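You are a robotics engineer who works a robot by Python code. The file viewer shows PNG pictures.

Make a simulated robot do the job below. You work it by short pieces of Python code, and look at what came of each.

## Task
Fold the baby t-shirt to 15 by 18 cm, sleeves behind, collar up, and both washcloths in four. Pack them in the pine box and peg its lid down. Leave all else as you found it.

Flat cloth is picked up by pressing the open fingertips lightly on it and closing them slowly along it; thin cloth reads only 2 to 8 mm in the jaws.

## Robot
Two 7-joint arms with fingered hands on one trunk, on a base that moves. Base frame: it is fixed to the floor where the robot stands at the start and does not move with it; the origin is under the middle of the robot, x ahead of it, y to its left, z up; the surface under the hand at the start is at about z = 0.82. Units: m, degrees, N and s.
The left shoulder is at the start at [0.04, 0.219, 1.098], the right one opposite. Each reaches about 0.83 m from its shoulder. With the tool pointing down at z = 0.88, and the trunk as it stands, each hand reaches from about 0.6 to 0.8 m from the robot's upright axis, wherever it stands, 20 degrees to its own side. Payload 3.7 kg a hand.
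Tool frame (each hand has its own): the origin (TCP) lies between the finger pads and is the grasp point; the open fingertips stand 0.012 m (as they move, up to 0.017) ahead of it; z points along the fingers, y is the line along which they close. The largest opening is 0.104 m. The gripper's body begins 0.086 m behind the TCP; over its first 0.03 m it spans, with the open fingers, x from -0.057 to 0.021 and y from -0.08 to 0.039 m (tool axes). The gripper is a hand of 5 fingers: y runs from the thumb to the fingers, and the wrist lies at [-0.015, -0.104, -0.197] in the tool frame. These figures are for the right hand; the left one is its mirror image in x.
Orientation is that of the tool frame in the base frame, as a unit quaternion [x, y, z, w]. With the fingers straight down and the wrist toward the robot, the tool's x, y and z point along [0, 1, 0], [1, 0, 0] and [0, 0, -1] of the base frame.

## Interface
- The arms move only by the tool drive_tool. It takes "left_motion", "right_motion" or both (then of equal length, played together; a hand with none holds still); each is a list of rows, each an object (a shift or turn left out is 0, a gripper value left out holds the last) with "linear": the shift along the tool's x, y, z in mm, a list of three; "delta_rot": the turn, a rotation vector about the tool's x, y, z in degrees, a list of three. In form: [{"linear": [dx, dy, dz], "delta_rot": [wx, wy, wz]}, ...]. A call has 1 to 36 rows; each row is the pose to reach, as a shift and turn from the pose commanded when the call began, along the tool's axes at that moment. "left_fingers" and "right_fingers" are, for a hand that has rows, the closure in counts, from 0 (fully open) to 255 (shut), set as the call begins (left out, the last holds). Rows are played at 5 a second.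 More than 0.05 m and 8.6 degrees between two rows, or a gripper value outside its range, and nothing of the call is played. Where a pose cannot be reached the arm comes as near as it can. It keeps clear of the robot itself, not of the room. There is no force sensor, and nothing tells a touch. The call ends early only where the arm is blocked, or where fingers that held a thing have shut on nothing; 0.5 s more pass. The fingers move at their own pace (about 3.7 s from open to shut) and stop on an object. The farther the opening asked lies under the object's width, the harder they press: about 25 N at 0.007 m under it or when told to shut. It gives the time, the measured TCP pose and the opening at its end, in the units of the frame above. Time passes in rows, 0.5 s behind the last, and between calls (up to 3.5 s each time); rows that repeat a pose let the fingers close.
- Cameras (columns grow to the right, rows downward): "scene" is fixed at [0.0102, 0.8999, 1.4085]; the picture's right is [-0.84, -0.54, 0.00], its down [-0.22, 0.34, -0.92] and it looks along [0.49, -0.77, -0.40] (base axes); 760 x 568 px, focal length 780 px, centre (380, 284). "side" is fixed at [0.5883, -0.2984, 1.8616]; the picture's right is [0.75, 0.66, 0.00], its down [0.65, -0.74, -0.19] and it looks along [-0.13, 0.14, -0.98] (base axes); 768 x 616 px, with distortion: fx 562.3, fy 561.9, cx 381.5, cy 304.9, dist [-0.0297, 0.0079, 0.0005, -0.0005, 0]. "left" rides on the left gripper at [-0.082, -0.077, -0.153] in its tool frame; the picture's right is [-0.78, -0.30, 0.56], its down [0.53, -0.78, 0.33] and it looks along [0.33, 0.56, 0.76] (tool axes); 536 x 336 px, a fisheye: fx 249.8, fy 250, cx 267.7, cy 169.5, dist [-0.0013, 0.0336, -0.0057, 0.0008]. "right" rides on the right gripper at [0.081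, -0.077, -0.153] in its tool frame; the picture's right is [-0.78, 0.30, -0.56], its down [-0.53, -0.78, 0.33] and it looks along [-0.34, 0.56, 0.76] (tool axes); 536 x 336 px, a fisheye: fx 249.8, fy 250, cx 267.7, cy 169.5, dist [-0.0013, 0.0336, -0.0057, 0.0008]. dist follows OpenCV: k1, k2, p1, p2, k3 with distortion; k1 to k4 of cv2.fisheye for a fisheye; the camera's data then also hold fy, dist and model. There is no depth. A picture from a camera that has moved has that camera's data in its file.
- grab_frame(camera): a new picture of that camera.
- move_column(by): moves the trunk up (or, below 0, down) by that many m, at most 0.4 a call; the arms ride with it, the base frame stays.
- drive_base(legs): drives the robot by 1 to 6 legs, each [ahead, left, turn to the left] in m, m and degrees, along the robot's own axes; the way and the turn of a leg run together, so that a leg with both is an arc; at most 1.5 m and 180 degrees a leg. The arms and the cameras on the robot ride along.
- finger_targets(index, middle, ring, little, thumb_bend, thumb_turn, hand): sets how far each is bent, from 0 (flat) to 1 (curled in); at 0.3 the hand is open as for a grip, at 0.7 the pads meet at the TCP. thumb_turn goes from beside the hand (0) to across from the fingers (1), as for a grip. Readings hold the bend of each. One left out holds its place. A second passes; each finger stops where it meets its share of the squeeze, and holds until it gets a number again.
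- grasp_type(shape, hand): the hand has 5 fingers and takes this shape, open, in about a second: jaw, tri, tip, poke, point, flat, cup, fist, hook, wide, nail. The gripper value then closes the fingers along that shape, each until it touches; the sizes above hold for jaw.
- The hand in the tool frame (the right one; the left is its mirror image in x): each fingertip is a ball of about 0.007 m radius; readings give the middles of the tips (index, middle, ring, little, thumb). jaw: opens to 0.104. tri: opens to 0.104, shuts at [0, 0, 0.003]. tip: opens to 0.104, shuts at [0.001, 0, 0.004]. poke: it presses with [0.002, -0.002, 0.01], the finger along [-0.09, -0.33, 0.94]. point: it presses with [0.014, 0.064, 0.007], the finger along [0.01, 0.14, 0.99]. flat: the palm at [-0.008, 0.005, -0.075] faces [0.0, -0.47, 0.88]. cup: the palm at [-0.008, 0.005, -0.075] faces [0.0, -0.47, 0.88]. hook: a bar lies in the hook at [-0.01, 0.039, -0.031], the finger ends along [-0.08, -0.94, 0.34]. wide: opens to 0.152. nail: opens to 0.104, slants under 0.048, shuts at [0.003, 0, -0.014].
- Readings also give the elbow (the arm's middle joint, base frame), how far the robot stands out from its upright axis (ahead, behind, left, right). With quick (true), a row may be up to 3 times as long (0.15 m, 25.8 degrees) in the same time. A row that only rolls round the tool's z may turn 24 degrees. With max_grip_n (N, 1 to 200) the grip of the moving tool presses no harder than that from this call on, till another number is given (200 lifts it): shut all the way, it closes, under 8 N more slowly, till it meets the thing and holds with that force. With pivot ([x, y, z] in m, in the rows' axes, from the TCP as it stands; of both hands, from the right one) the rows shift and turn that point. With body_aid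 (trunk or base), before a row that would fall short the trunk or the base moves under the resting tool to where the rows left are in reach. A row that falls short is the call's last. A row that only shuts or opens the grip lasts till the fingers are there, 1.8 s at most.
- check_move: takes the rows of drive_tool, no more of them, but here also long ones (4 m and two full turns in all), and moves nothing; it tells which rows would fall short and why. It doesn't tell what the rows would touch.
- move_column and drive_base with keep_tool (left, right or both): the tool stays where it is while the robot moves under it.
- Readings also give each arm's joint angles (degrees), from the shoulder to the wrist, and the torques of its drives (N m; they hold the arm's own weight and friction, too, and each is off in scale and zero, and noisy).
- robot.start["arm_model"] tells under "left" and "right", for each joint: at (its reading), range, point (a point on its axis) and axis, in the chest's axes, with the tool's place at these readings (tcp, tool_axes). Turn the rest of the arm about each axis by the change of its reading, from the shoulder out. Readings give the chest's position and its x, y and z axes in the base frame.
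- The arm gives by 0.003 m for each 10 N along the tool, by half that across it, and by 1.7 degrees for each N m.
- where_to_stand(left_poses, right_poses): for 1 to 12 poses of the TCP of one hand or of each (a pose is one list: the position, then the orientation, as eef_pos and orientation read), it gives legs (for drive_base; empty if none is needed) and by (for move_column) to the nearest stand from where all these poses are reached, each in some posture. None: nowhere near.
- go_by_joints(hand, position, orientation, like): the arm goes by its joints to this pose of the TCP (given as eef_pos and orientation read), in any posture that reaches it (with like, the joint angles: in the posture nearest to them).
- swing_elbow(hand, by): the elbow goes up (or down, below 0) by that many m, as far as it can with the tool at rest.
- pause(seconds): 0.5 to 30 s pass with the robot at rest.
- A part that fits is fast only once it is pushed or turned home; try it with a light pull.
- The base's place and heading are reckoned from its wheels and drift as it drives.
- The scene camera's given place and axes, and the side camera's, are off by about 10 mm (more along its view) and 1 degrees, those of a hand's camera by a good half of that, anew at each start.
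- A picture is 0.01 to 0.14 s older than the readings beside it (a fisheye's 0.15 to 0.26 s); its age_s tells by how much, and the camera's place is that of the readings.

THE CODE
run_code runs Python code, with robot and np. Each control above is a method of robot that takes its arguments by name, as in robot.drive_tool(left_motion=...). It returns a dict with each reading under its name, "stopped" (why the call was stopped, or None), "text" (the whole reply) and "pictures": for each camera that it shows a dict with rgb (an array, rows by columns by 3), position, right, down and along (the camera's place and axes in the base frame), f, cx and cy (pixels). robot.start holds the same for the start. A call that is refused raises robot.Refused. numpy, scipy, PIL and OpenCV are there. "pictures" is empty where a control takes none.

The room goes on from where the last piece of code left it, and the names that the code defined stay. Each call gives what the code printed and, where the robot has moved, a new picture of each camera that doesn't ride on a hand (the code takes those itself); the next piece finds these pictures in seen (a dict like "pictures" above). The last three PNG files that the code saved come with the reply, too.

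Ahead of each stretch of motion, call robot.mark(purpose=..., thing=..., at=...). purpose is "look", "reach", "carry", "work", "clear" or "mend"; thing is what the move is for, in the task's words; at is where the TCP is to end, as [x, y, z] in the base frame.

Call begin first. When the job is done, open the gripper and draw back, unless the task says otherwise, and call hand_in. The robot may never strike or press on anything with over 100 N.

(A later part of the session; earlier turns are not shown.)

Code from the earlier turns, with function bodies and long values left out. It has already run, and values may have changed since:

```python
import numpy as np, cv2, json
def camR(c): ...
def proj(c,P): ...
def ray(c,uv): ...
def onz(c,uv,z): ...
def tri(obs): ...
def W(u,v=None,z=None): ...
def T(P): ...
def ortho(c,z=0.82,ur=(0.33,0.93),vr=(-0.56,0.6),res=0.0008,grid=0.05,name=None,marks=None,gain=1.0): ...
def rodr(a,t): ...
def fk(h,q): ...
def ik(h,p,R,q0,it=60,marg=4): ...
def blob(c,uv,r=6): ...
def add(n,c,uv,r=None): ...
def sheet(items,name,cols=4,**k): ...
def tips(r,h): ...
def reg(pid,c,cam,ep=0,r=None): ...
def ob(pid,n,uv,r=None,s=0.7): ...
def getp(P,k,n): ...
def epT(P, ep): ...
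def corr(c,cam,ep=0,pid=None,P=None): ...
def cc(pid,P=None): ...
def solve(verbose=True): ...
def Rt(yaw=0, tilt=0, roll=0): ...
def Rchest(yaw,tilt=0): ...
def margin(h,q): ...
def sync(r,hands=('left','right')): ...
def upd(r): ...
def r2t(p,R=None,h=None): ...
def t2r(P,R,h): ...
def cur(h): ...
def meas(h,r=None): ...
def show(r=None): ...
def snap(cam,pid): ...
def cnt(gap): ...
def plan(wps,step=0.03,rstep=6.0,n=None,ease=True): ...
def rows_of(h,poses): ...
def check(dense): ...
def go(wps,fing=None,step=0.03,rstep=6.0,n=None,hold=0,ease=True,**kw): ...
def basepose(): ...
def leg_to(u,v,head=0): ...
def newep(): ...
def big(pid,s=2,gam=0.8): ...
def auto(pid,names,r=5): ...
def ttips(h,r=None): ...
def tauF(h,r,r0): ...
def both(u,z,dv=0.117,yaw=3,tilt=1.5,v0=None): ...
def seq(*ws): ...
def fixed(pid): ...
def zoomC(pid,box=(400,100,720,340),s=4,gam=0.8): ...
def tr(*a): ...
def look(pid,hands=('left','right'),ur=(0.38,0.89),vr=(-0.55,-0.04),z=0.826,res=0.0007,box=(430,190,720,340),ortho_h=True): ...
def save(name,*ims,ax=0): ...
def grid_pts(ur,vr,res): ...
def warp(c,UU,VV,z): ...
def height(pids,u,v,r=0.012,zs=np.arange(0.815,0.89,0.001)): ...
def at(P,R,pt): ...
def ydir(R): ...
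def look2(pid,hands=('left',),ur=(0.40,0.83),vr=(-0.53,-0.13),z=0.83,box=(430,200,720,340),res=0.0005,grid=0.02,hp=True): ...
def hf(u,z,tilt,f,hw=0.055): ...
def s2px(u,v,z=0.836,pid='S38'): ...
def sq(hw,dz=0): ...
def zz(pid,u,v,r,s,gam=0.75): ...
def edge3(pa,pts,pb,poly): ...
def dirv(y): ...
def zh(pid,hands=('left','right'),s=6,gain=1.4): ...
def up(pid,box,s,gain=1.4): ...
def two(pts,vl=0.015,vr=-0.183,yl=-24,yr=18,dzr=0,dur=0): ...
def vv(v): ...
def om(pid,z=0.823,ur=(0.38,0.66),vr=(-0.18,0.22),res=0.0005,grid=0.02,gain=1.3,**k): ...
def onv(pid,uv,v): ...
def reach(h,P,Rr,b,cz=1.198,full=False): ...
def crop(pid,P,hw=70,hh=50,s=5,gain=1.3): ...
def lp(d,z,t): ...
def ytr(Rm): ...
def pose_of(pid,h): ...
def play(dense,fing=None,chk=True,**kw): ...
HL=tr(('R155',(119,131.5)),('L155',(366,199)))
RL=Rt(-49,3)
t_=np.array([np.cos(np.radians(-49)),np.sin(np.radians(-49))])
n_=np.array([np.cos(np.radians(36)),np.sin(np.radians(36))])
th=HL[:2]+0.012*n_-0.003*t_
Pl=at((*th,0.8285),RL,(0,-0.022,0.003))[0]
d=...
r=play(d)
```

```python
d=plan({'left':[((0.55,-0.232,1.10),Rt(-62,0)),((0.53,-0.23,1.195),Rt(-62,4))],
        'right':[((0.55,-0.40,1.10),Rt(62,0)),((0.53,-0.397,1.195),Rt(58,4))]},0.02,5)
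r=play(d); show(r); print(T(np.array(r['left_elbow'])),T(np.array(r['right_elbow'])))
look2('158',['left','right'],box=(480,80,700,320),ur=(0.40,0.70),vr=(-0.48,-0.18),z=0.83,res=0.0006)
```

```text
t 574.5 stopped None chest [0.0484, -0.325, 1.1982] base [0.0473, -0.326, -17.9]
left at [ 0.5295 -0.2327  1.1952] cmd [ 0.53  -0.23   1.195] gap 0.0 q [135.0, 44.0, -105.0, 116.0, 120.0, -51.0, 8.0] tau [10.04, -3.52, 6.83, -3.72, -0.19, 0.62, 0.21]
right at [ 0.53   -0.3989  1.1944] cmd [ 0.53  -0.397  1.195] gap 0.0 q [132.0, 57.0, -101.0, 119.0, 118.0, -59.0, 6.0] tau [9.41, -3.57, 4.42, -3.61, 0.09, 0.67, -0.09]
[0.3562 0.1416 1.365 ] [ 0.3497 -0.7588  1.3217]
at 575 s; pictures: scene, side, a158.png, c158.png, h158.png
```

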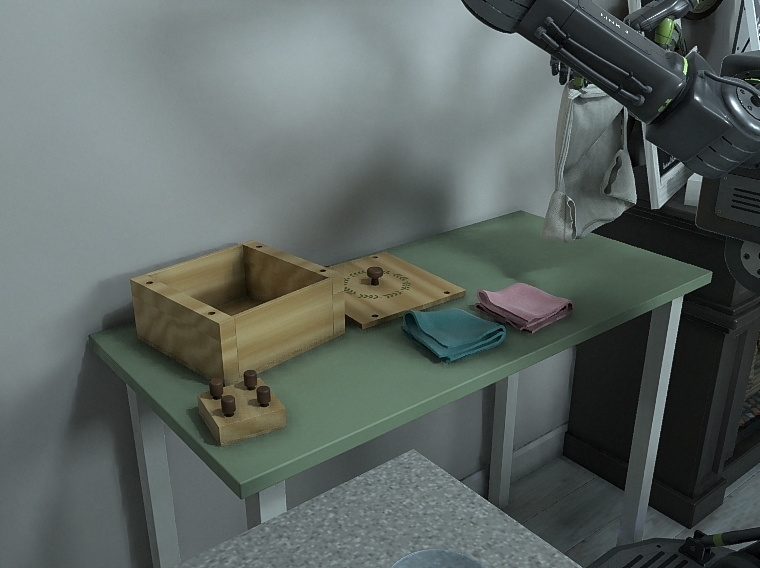

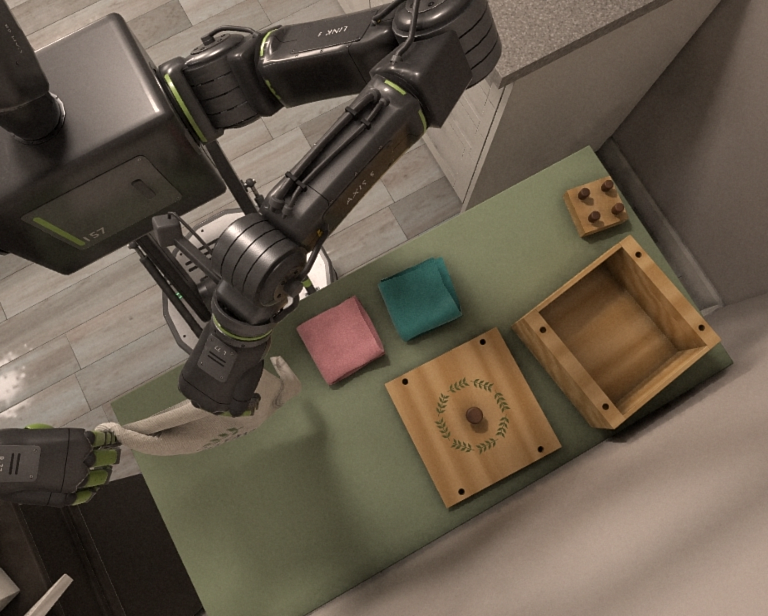

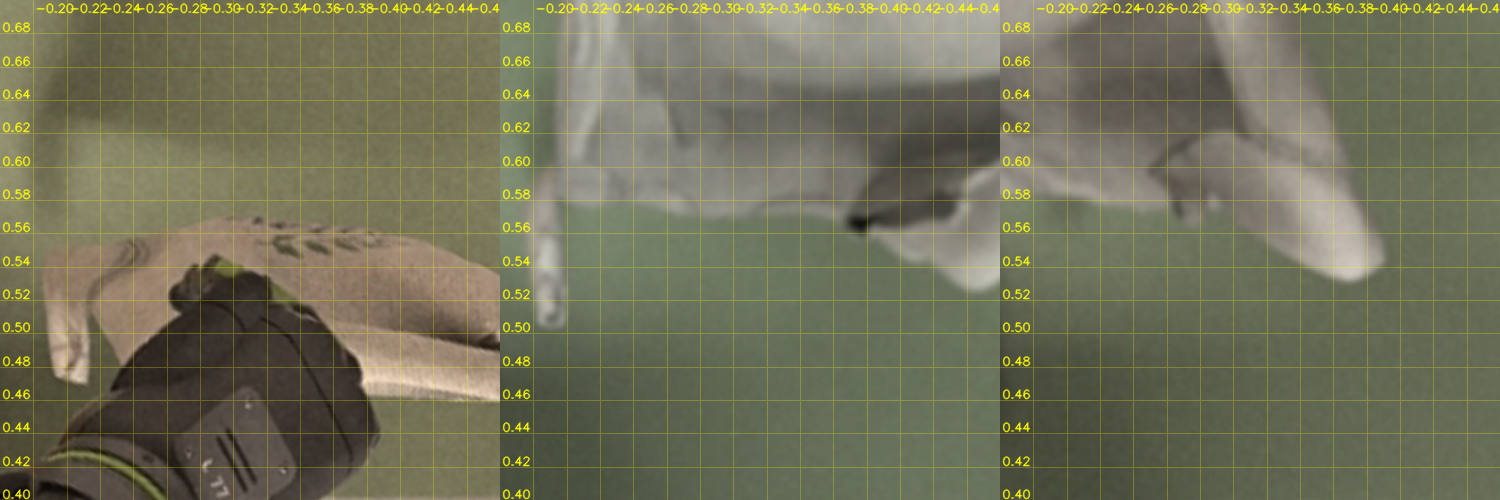

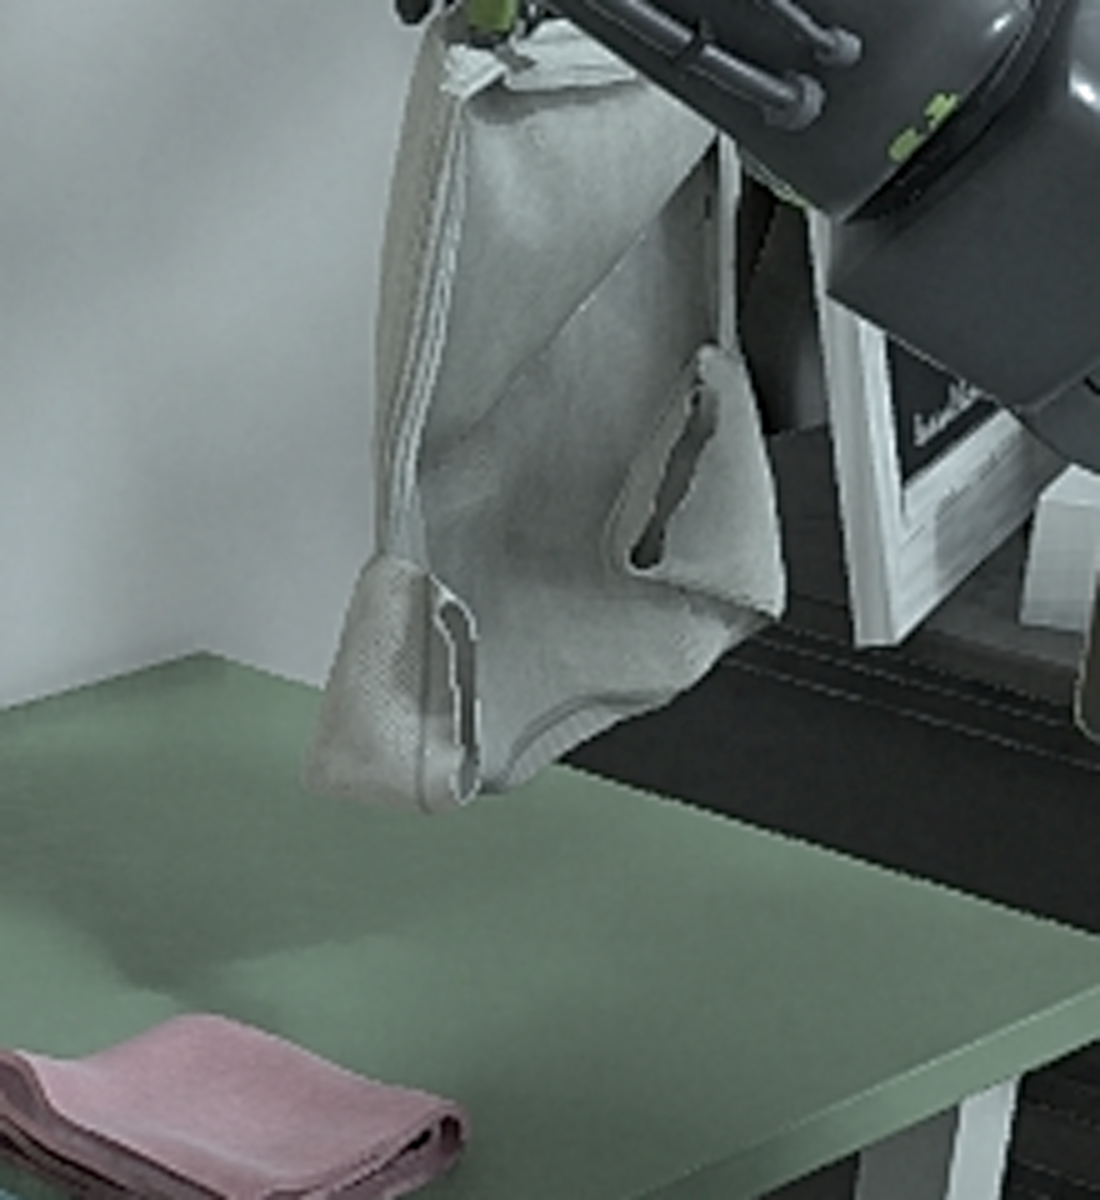

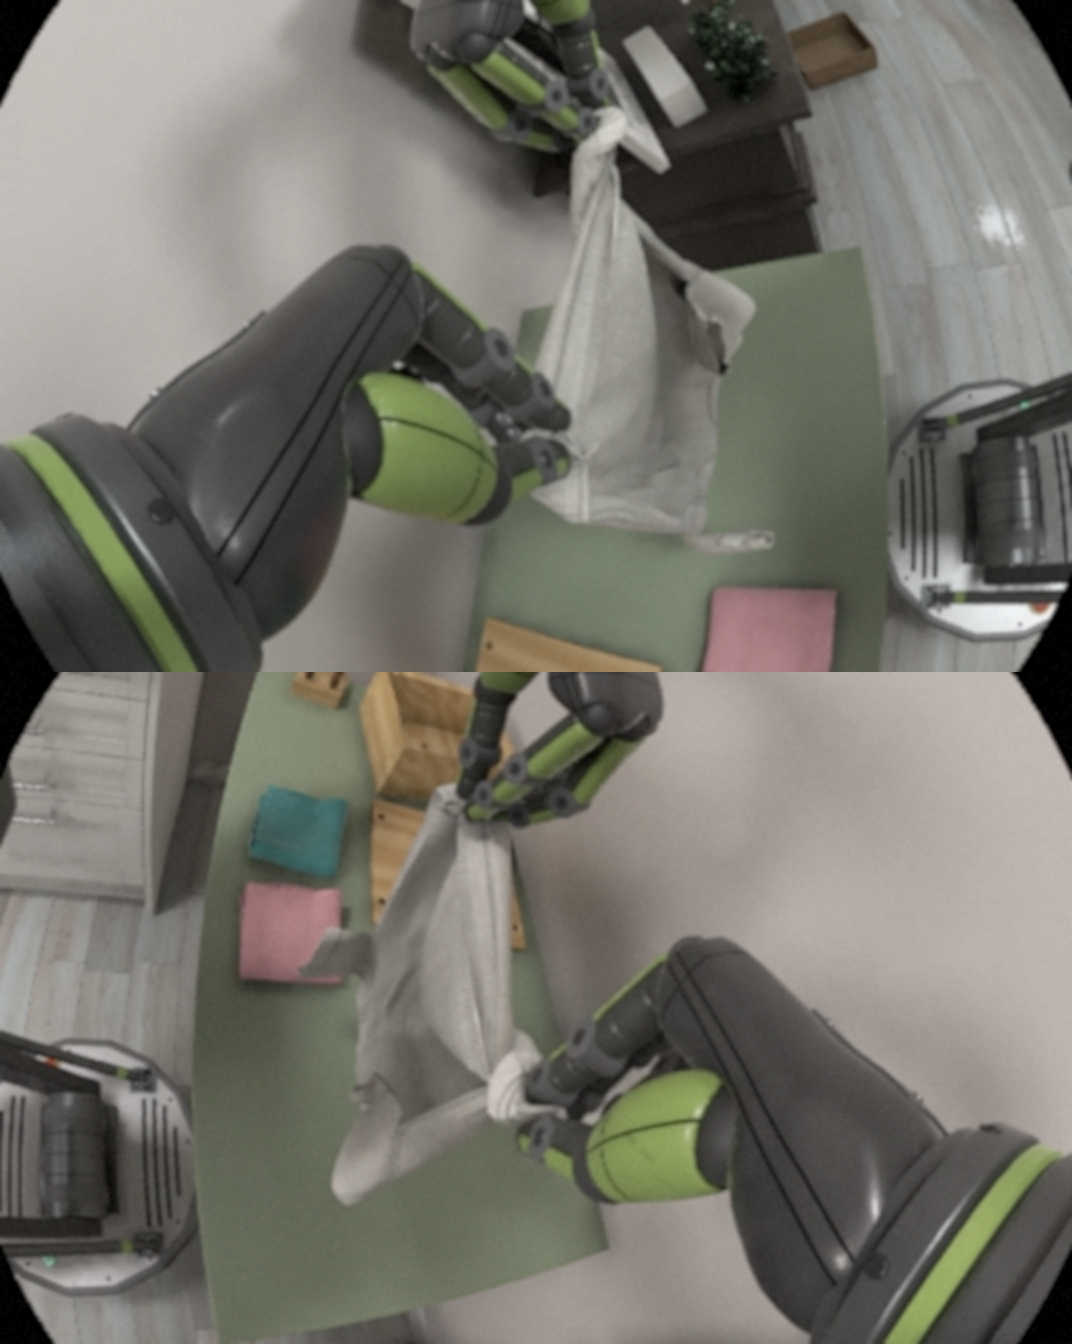

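```python
snap('scene','C159'); snap('left','L159'); snap('right','R159')
def hem2(pts,dzr=-0.02):
    return {'left':[((u,-0.25,z),Rt(-64,t)) for u,z,t in pts],'right':[((u+dr,-0.415,z+dz),Rt(58,t)) for (u,z,t),(dr,dz) in zip(pts,dzr)]}
pts=[(0.47,1.185,4),(0.44,1.16,4),(0.47,1.125,3),(0.56,1.06,1),(0.61,1.015,0)]
d=plan(hem2(pts,[(0,-0.015),(0,-0.025),(0,-0.025),(-0.008,-0.022),(-0.012,-0.02)]),0.014,5)
print(len(d['left']),check(d)[:200])
save('c.png',up('C159',(520,70,680,260),5,1.4)); save('h.png',big('L159'),big('R159'))
```

```text
28 every row is in reach
left fingertips at the last pose, as now bent (base frame): [[0.487, -0.446, 1.013], [0.506, -0.444, 1.012], [0.521, -0.437, 1.016], [0.535, -0.437, 1.029], [0.492, -0.431, 1.013
at 576 s; pictures: scene, side, c.png, h.png
```

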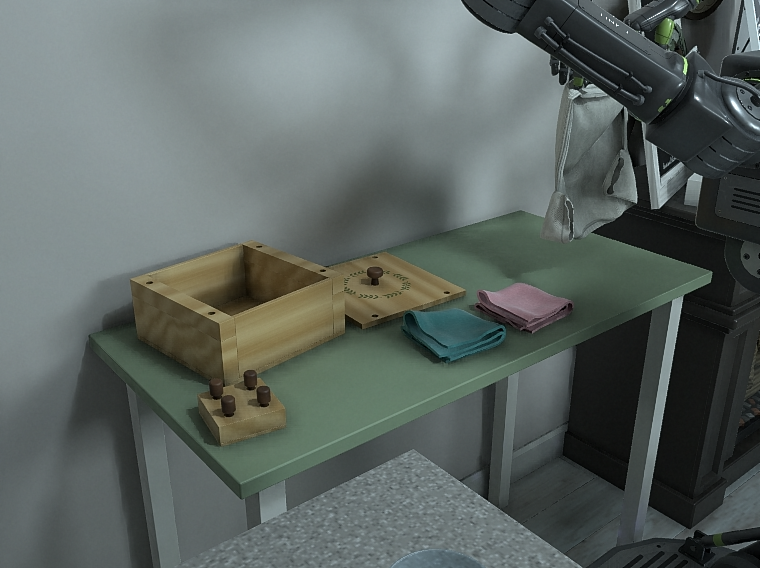

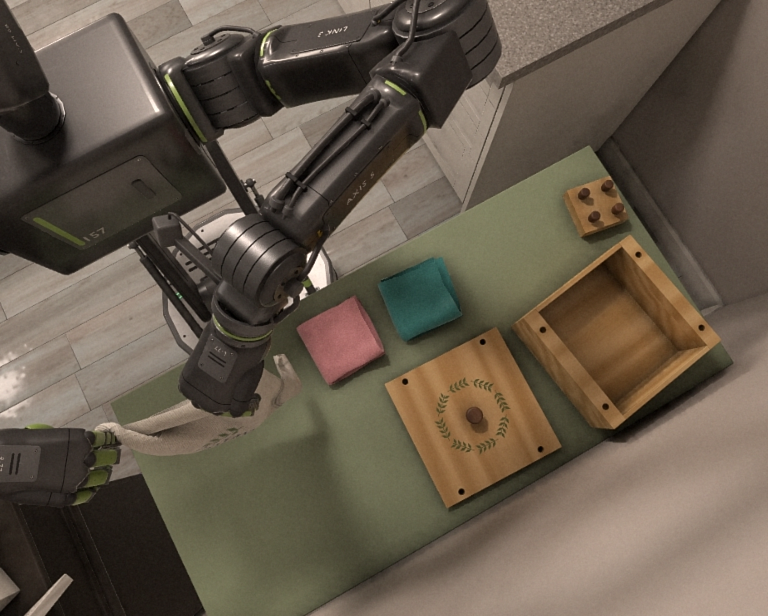

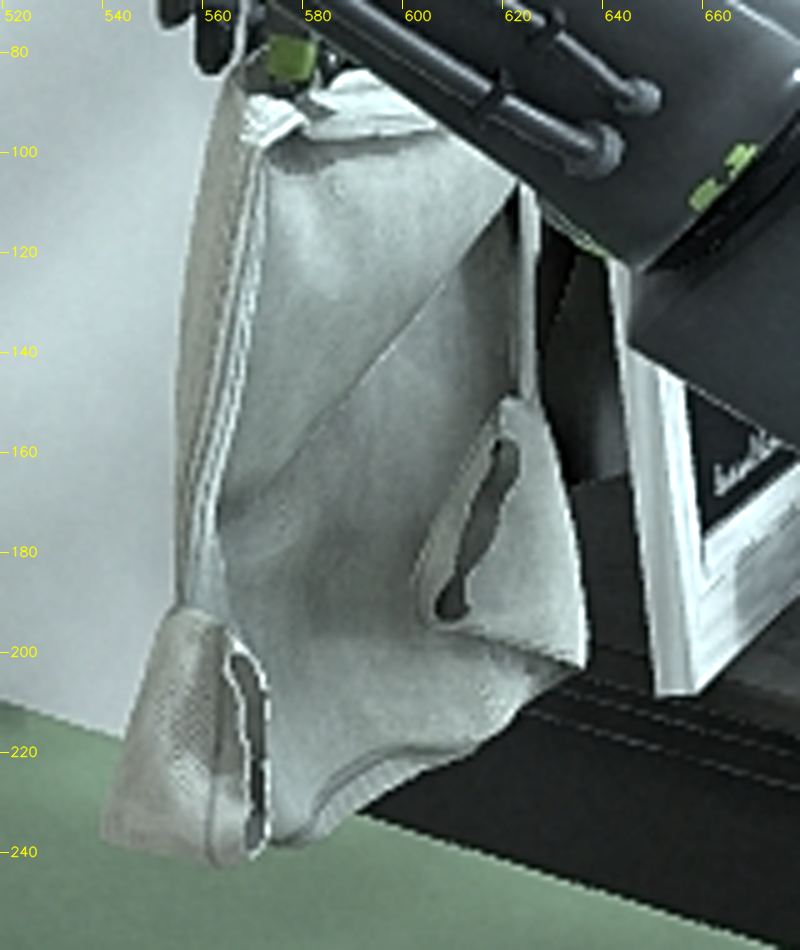

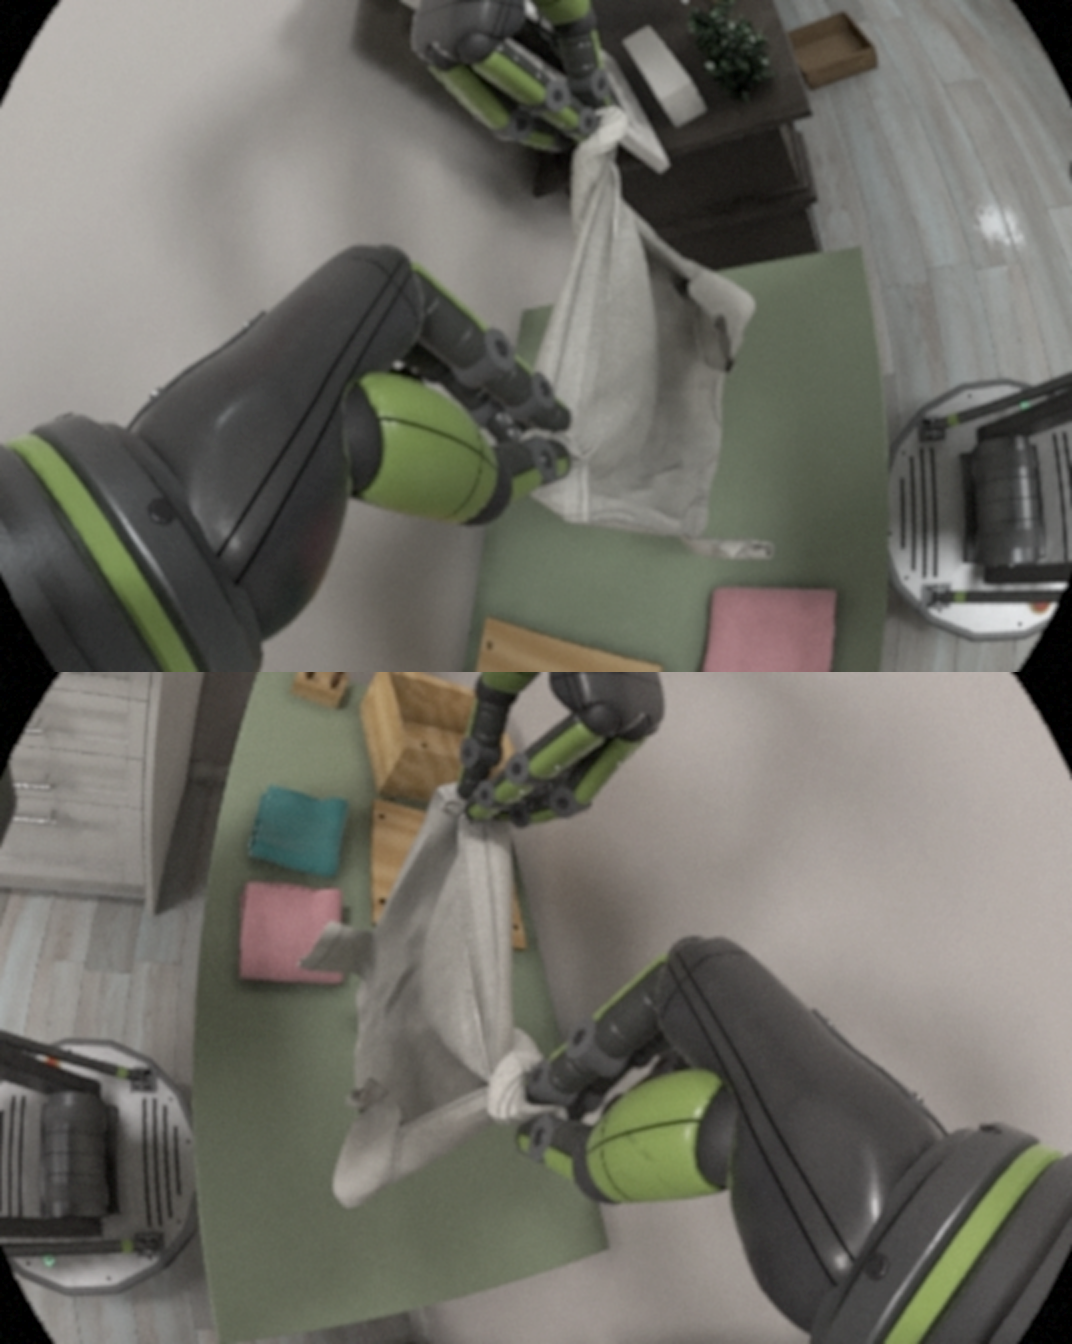

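```python
print('L shoulder');tr(('C159',(541,238)),('L159',(352,274)))
print('L cuff');tr(('C159',(570,241)),('L159',(386,275)),('R159',(151,147)))
print('R shoulder');tr(('C159',(636,203)),('L159',(377,153)),('R159',(172,266)))
print('R collar');tr(('C159',(613,220)),('L159',(361,200)))
print('L collar');tr(('C159',(580,239)),('L159',(356,238)))
```

```text
L shoulder
[ 0.5498 -0.1967  0.9205] [[1.5, 0.5], [-1.5, 0.8]]
L cuff
[ 0.4923 -0.1992  0.9321] [[-0.2, -0.1], [-3.2, -0.4], [-2.9, -0.1]]
R shoulder
[ 0.5067 -0.4086  0.9521] [[0.0, 1.7], [-3.5, -3.4], [-3.3, -2.8]]
R collar
[ 0.5202 -0.3316  0.9376] [[-9.0, -1.6], [7.8, -5.3]]
L collar
[ 0.5374 -0.2684  0.9104] [[-6.8, -1.9], [6.2, -3.6]]
at 576 s; pictures: none, as the robot has not moved
```

```python
pts=[(0.475,1.165,4),(0.44,1.125,4),(0.465,1.092,3),(0.55,1.03,1),(0.605,0.985,0)]
d=plan(hem2(pts,[(0,-0.018),(0,-0.028),(0,-0.028),(-0.008,-0.024),(-0.012,-0.02)]),0.014,5)
robot.mark(purpose='mend',thing='baby t-shirt (lay flat)',at=W(0.74,-0.25,0.86).tolist())
r=play(d); show(r)
look2('160',['left','right'],box=(490,150,700,320),ur=(0.38,0.72),vr=(-0.50,-0.14),z=0.83,res=0.0007)
```

```text
NOT PLAYED: right hand would fall short: row 11, 12, 13 (row 11: joint 4 at its end (1 is at the shoulder); short by 0.008 m and 0.0 degrees; another posture of the arm reaches the last pose; with body_aid the robot looks for a place from which the rows are in reach)
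left fingertips at the last pose, as now bent (base frame): [[0.483, -0.444, 0.983], [0.501, -0.443, 0.982], [0.517, -0.435, 0.986], [0.531, -0.436, 0.999], [0.488, -0.429, 0.983]]
right fingertips at the last pose, as now bent (base frame): [[0.428, -0.583, 0.958], [0.435, -0.597, 0.958], [0.445, -0.612, 0.962], [0.457, -0.623, 0.975], [0.423, -0.596, 0.96]]
Traceback (most recent call last):
  File "code248", line 4, in <module>
    r=play(d); show(r)
  File "code226", line 6, in play
    if not t.startswith('every'): print('NOT PLAYED:',t); raise RuntimeError('short')
                                                          ^^^^^^^^^^^^^^^^^^^^^^^^^^^
RuntimeError: short
at 576 s; pictures: scene, side
```

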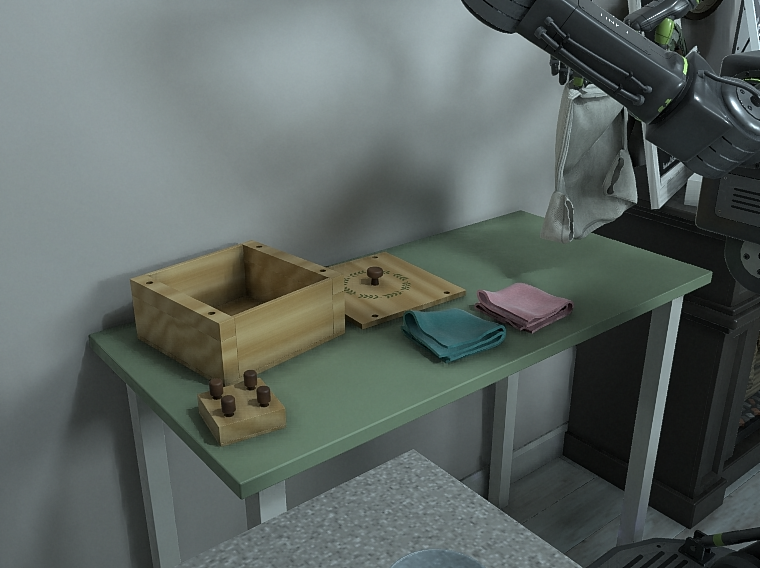

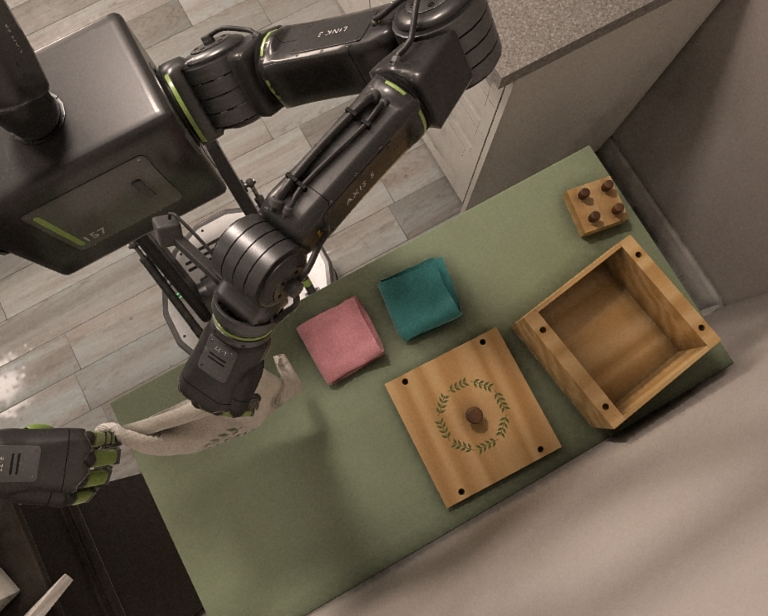

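```python
def hem2(pts,dzr):
    return {'left':[((u,-0.25,z),Rt(-64,t,-ro)) for u,z,t,ro in pts],'right':[((u+dr,-0.415,z+dz),Rt(58,t,ro)) for (u,z,t,ro),(dr,dz) in zip(pts,dzr)]}
pts=[(0.475,1.165,0,4),(0.442,1.125,-3,7),(0.467,1.092,-2,5),(0.55,1.03,0,1),(0.605,0.985,0,0)]
d=plan(hem2(pts,[(0,-0.018),(0,-0.028),(0,-0.028),(-0.008,-0.024),(-0.012,-0.02)]),0.014,5)
r=play(d); show(r)
look2('160',['left','right'],box=(490,150,700,320),ur=(0.38,0.72),vr=(-0.50,-0.14),z=0.83,res=0.0007)
```

```text
t 582.3 stopped None chest [0.0491, -0.3257, 1.1985] base [0.0473, -0.326, -17.9]
left at [ 0.6045 -0.2526  0.9856] cmd [ 0.605 -0.25   0.985] gap 0.0 q [112.0, 32.0, -121.0, 108.0, 99.0, -30.0, 7.0] tau [13.35, -1.26, 6.99, -1.66, -0.24, 0.63, 0.19]
right at [ 0.5926 -0.4169  0.9648] cmd [ 0.593 -0.415  0.965] gap 0.0 q [106.0, 53.0, -118.0, 115.0, 92.0, -36.0, 2.0] tau [12.13, -2.33, 5.24, -1.48, 0.31, 0.53, -0.13]
at 582 s; pictures: scene, side, a160.png, c160.png, h160.png
```

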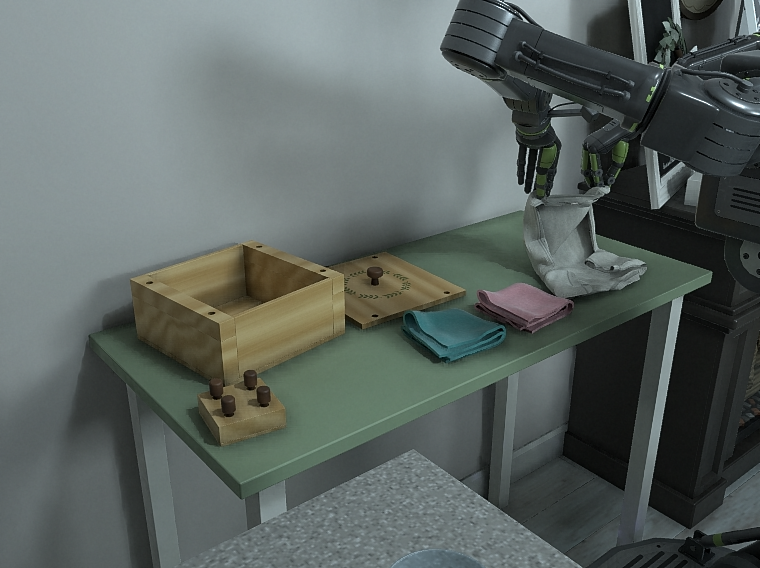

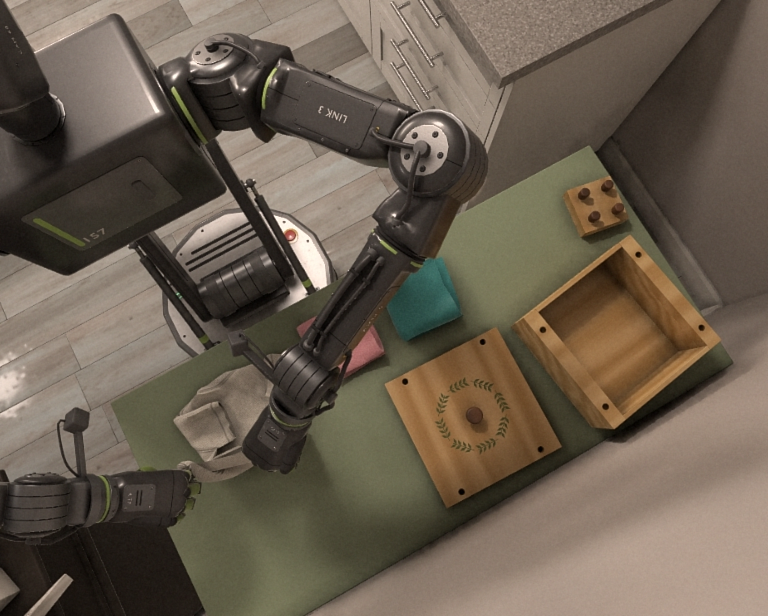

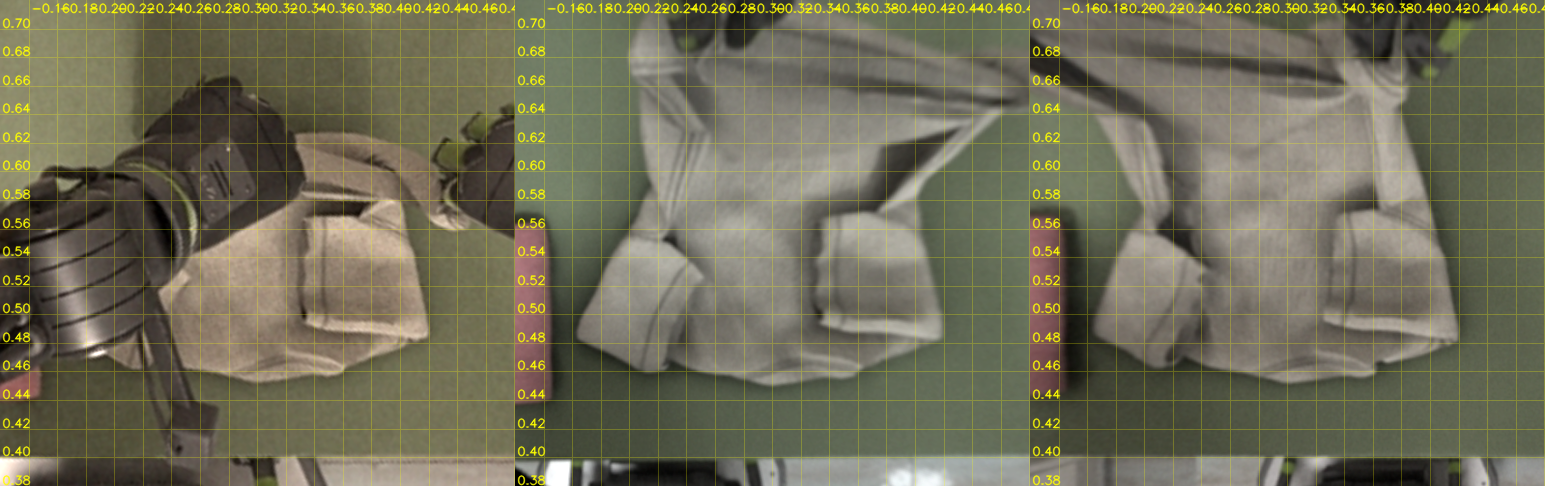

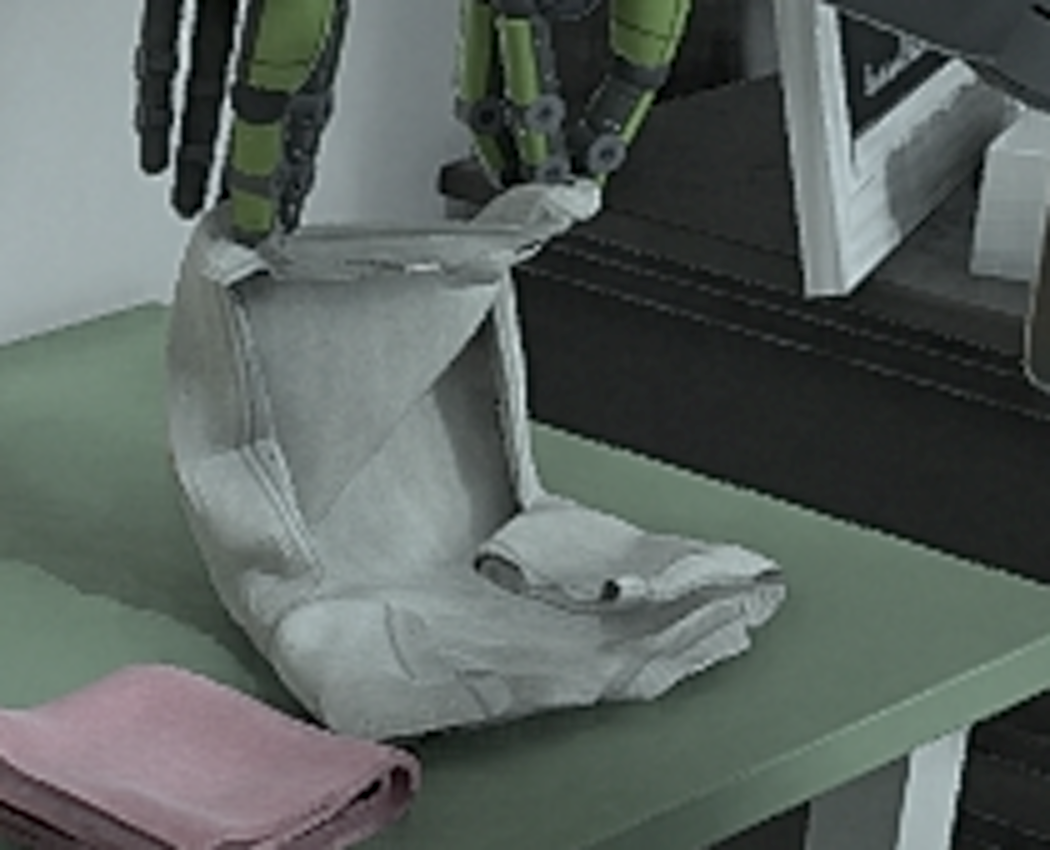

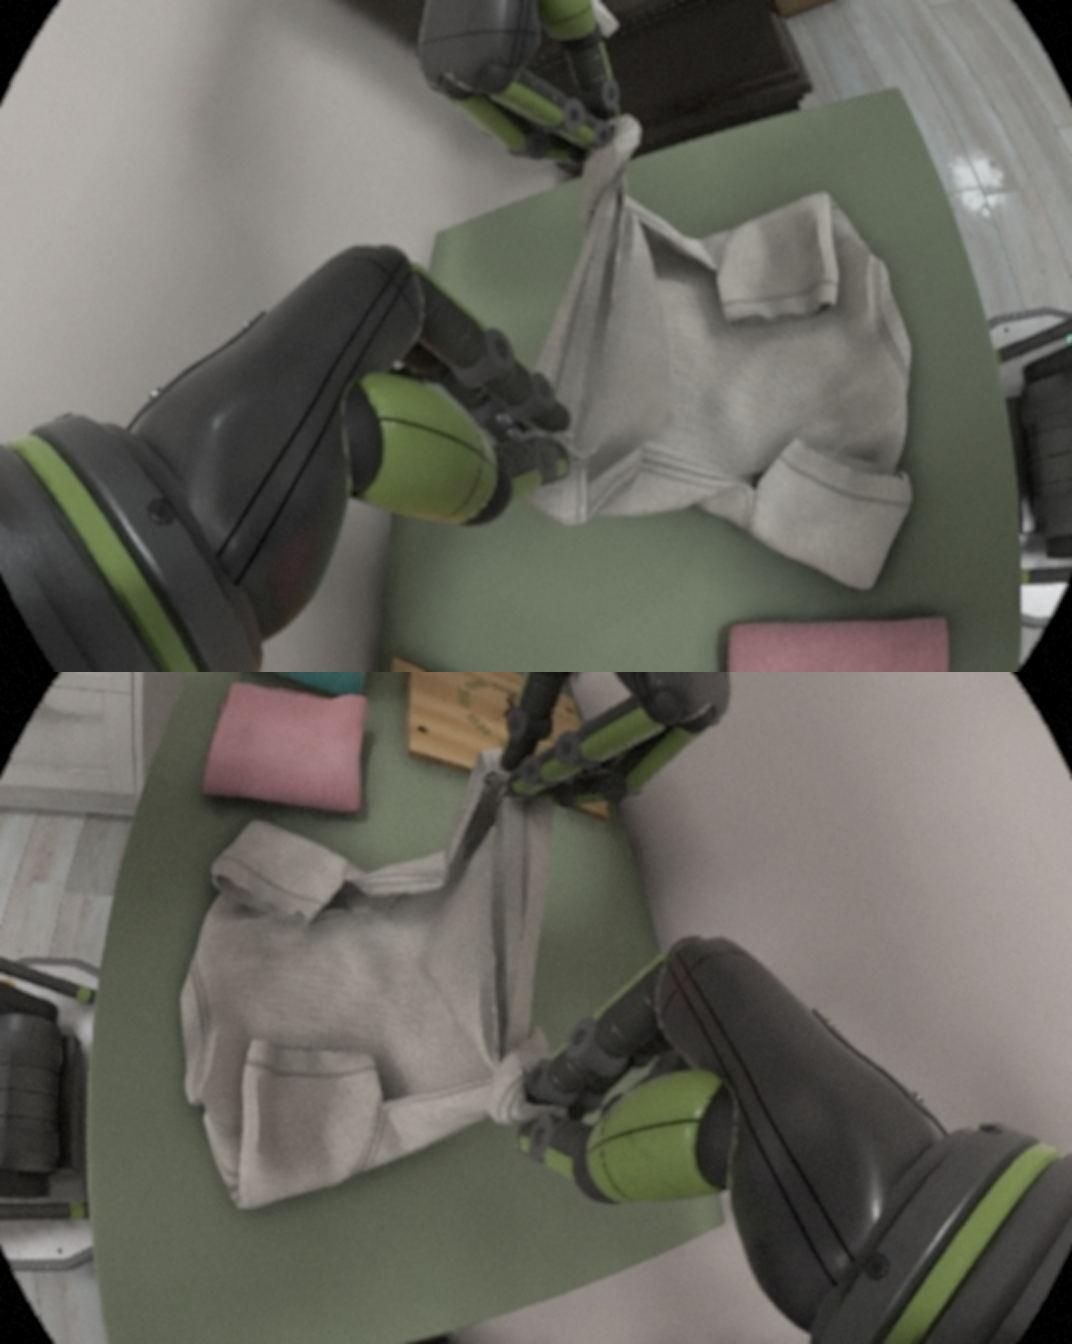

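```python
d=plan({'left':[((0.68,-0.25,0.925),Rt(-68,0,4)),((0.748,-0.25,0.868),Rt(-75,0,10))],
        'right':[((0.668,-0.417,0.915),Rt(45,0,0)),((0.735,-0.42,0.878),Rt(25,0,0))]},0.016,5)
r=play(d); show(r)
look2('161',['left','right'],box=None,ur=(0.40,0.84),vr=(-0.50,-0.14),z=0.83,res=0.0007)
```

```text
t 585.8 stopped None chest [0.0504, -0.3258, 1.1984] base [0.0473, -0.326, -17.9]
left at [ 0.7478 -0.2522  0.8678] cmd [ 0.748 -0.25   0.868] gap 0.0 q [85.0, 20.0, -108.0, 66.0, 111.0, -34.0, -44.0] tau [16.99, -0.14, 7.13, -1.04, 0.16, 0.53, 0.1]
right at [ 0.735  -0.4216  0.8777] cmd [ 0.735 -0.42   0.878] gap 0.0 q [92.0, 35.0, -118.0, 86.0, 66.0, -33.0, 44.0] tau [16.5, -0.56, 4.91, -1.76, -0.16, 0.36, -0.12]
at 586 s; pictures: scene, side, a161.png, h161.png
```

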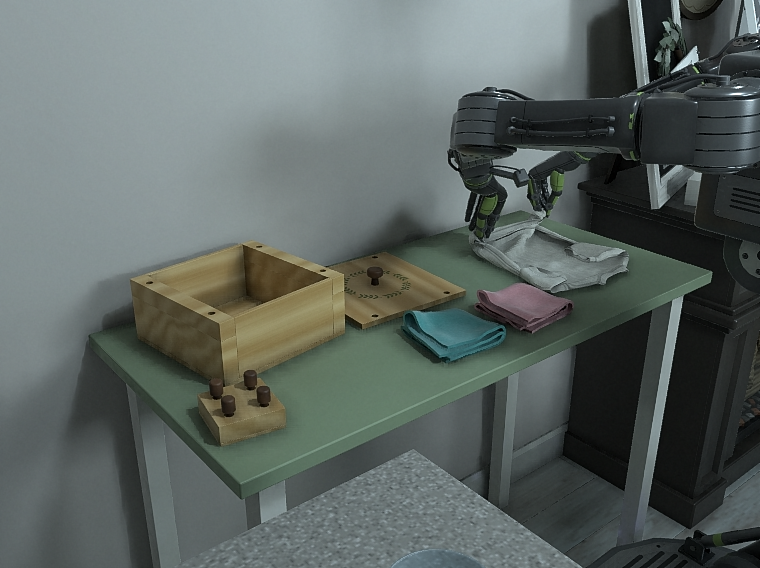

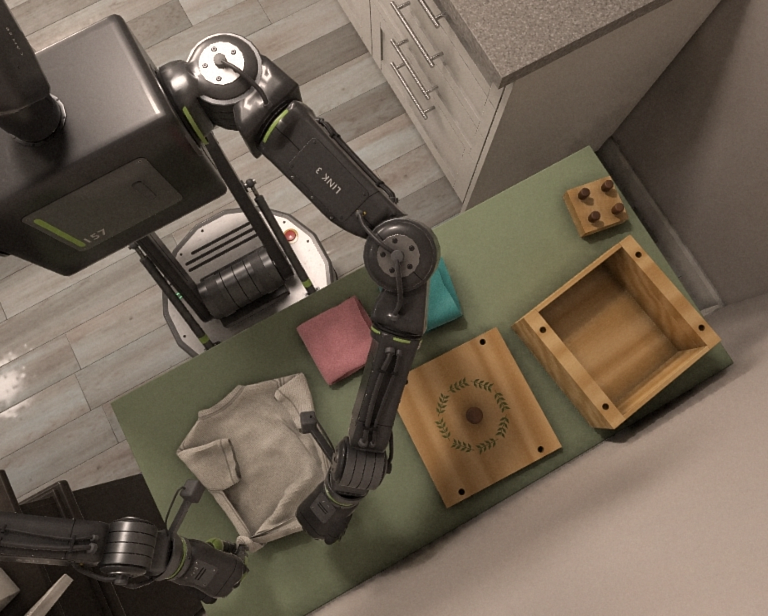

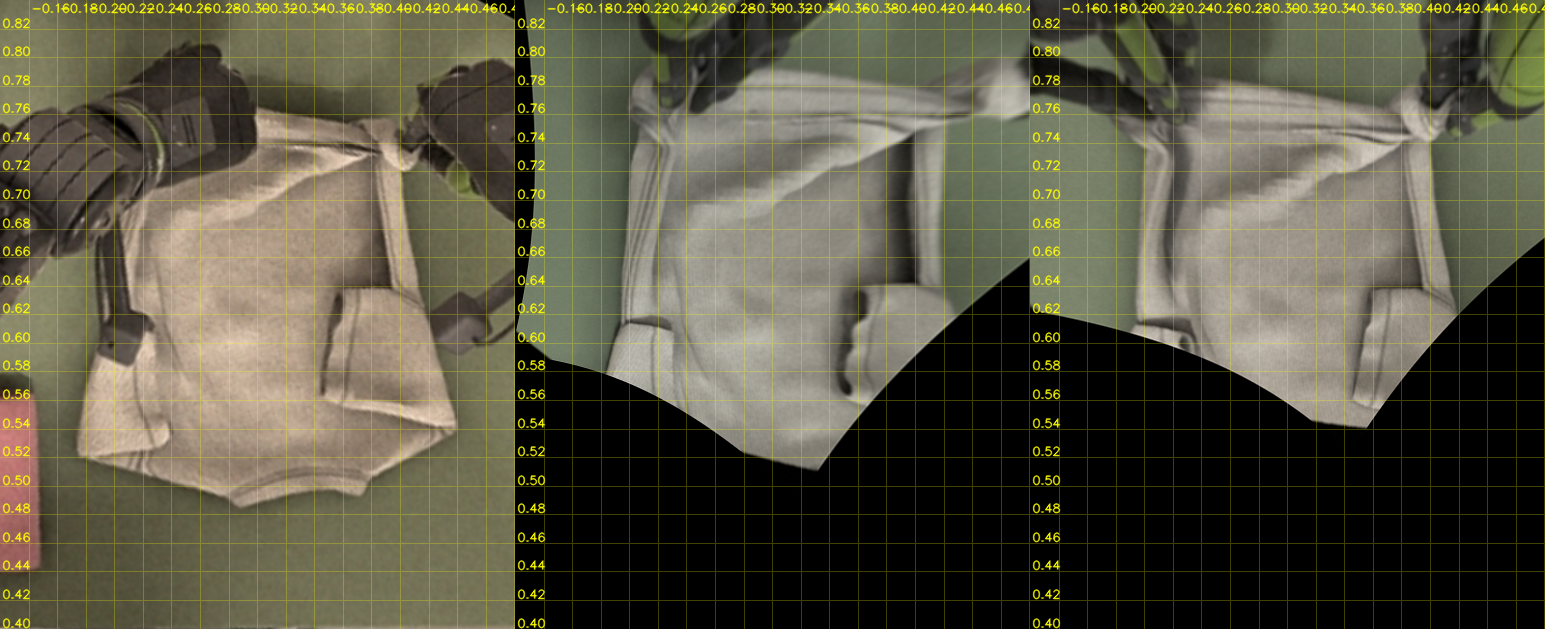

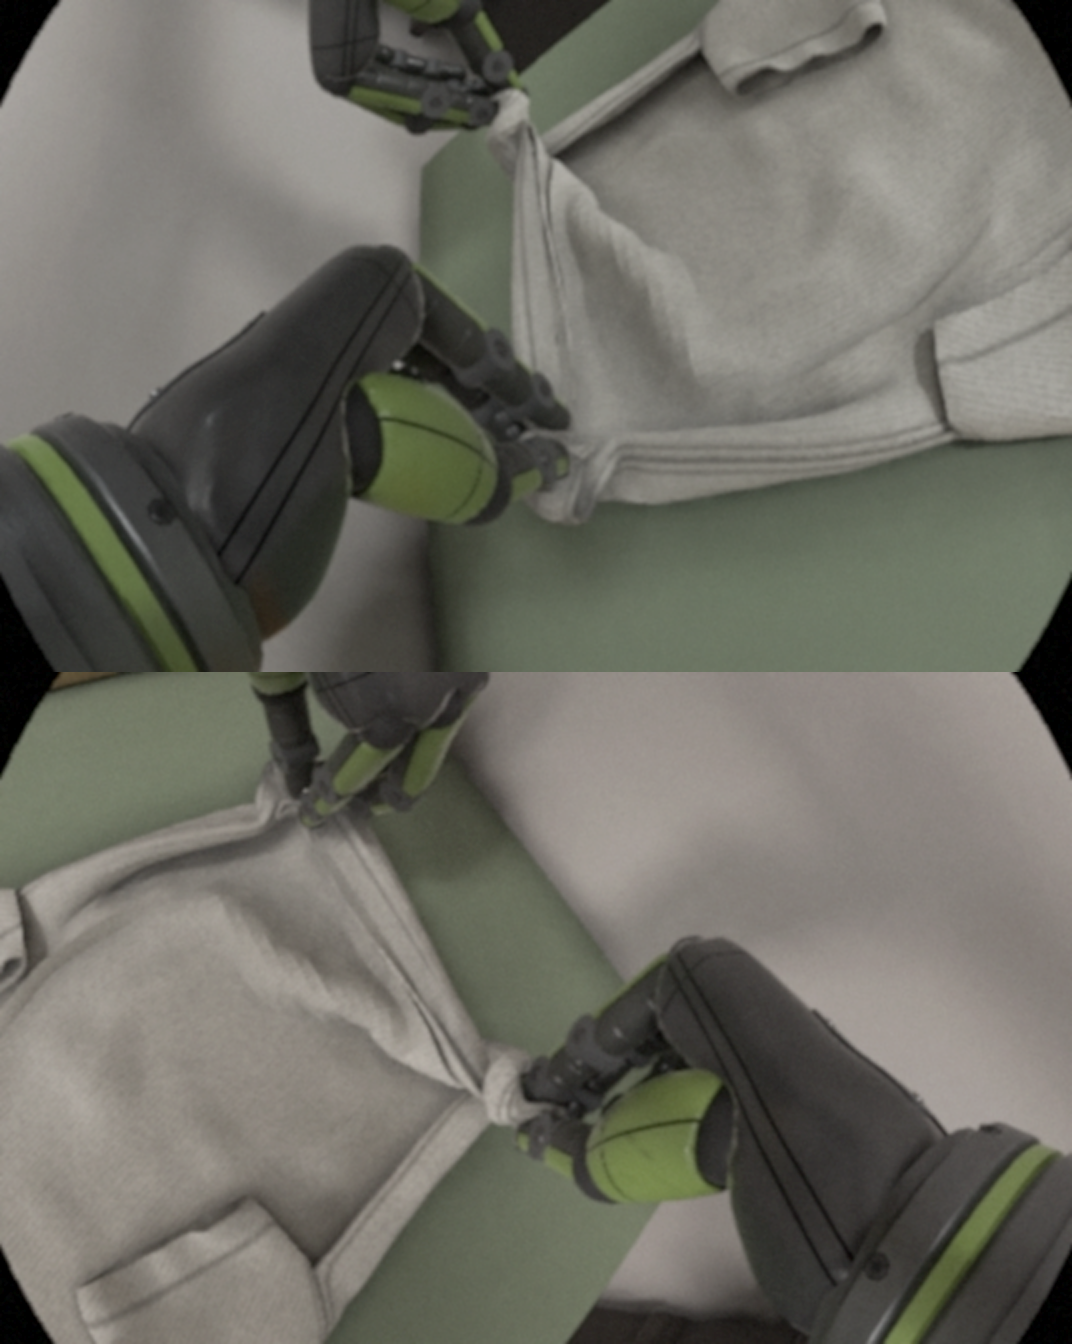

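```python
P1,R1=cur('right')
d=plan({'right':[(P1+[0.003,-0.01,0.035],R1),((0.70,-0.45,0.95),Rt(32,0))]},0.02,5); d['right']=[(P1,R1)]*8+d['right']
robot.mark(purpose='clear',thing='baby t-shirt',at=W(0.70,-0.45,0.95).tolist())
r=play(d,{'right':cnt(0.035)}); show(r)
look2('162',['left','right'],box=(450,170,660,310),ur=(0.44,0.88),vr=(-0.50,-0.14),z=0.83,res=0.0007)
```

```text
t 590.0 stopped None chest [0.0498, -0.3261, 1.1963] base [0.0473, -0.326, -17.9]
left at [ 0.7477 -0.2522  0.8679] cmd [ 0.748 -0.25   0.868] gap 0.0 q [85.0, 20.0, -108.0, 66.0, 111.0, -34.0, -44.0] tau [16.01, -1.84, 7.48, -0.9, 0.18, 0.6, 0.13]
right at [ 0.7001 -0.4521  0.9494] cmd [ 0.7  -0.45  0.95] gap 0.0352 q [103.0, 46.0, -118.0, 98.0, 80.0, -36.0, 28.0] tau [15.15, -1.89, 5.64, -2.12, 0.13, 0.5, -0.08]
at 590 s; pictures: scene, side, a162.png, c162.png, h162.png
```

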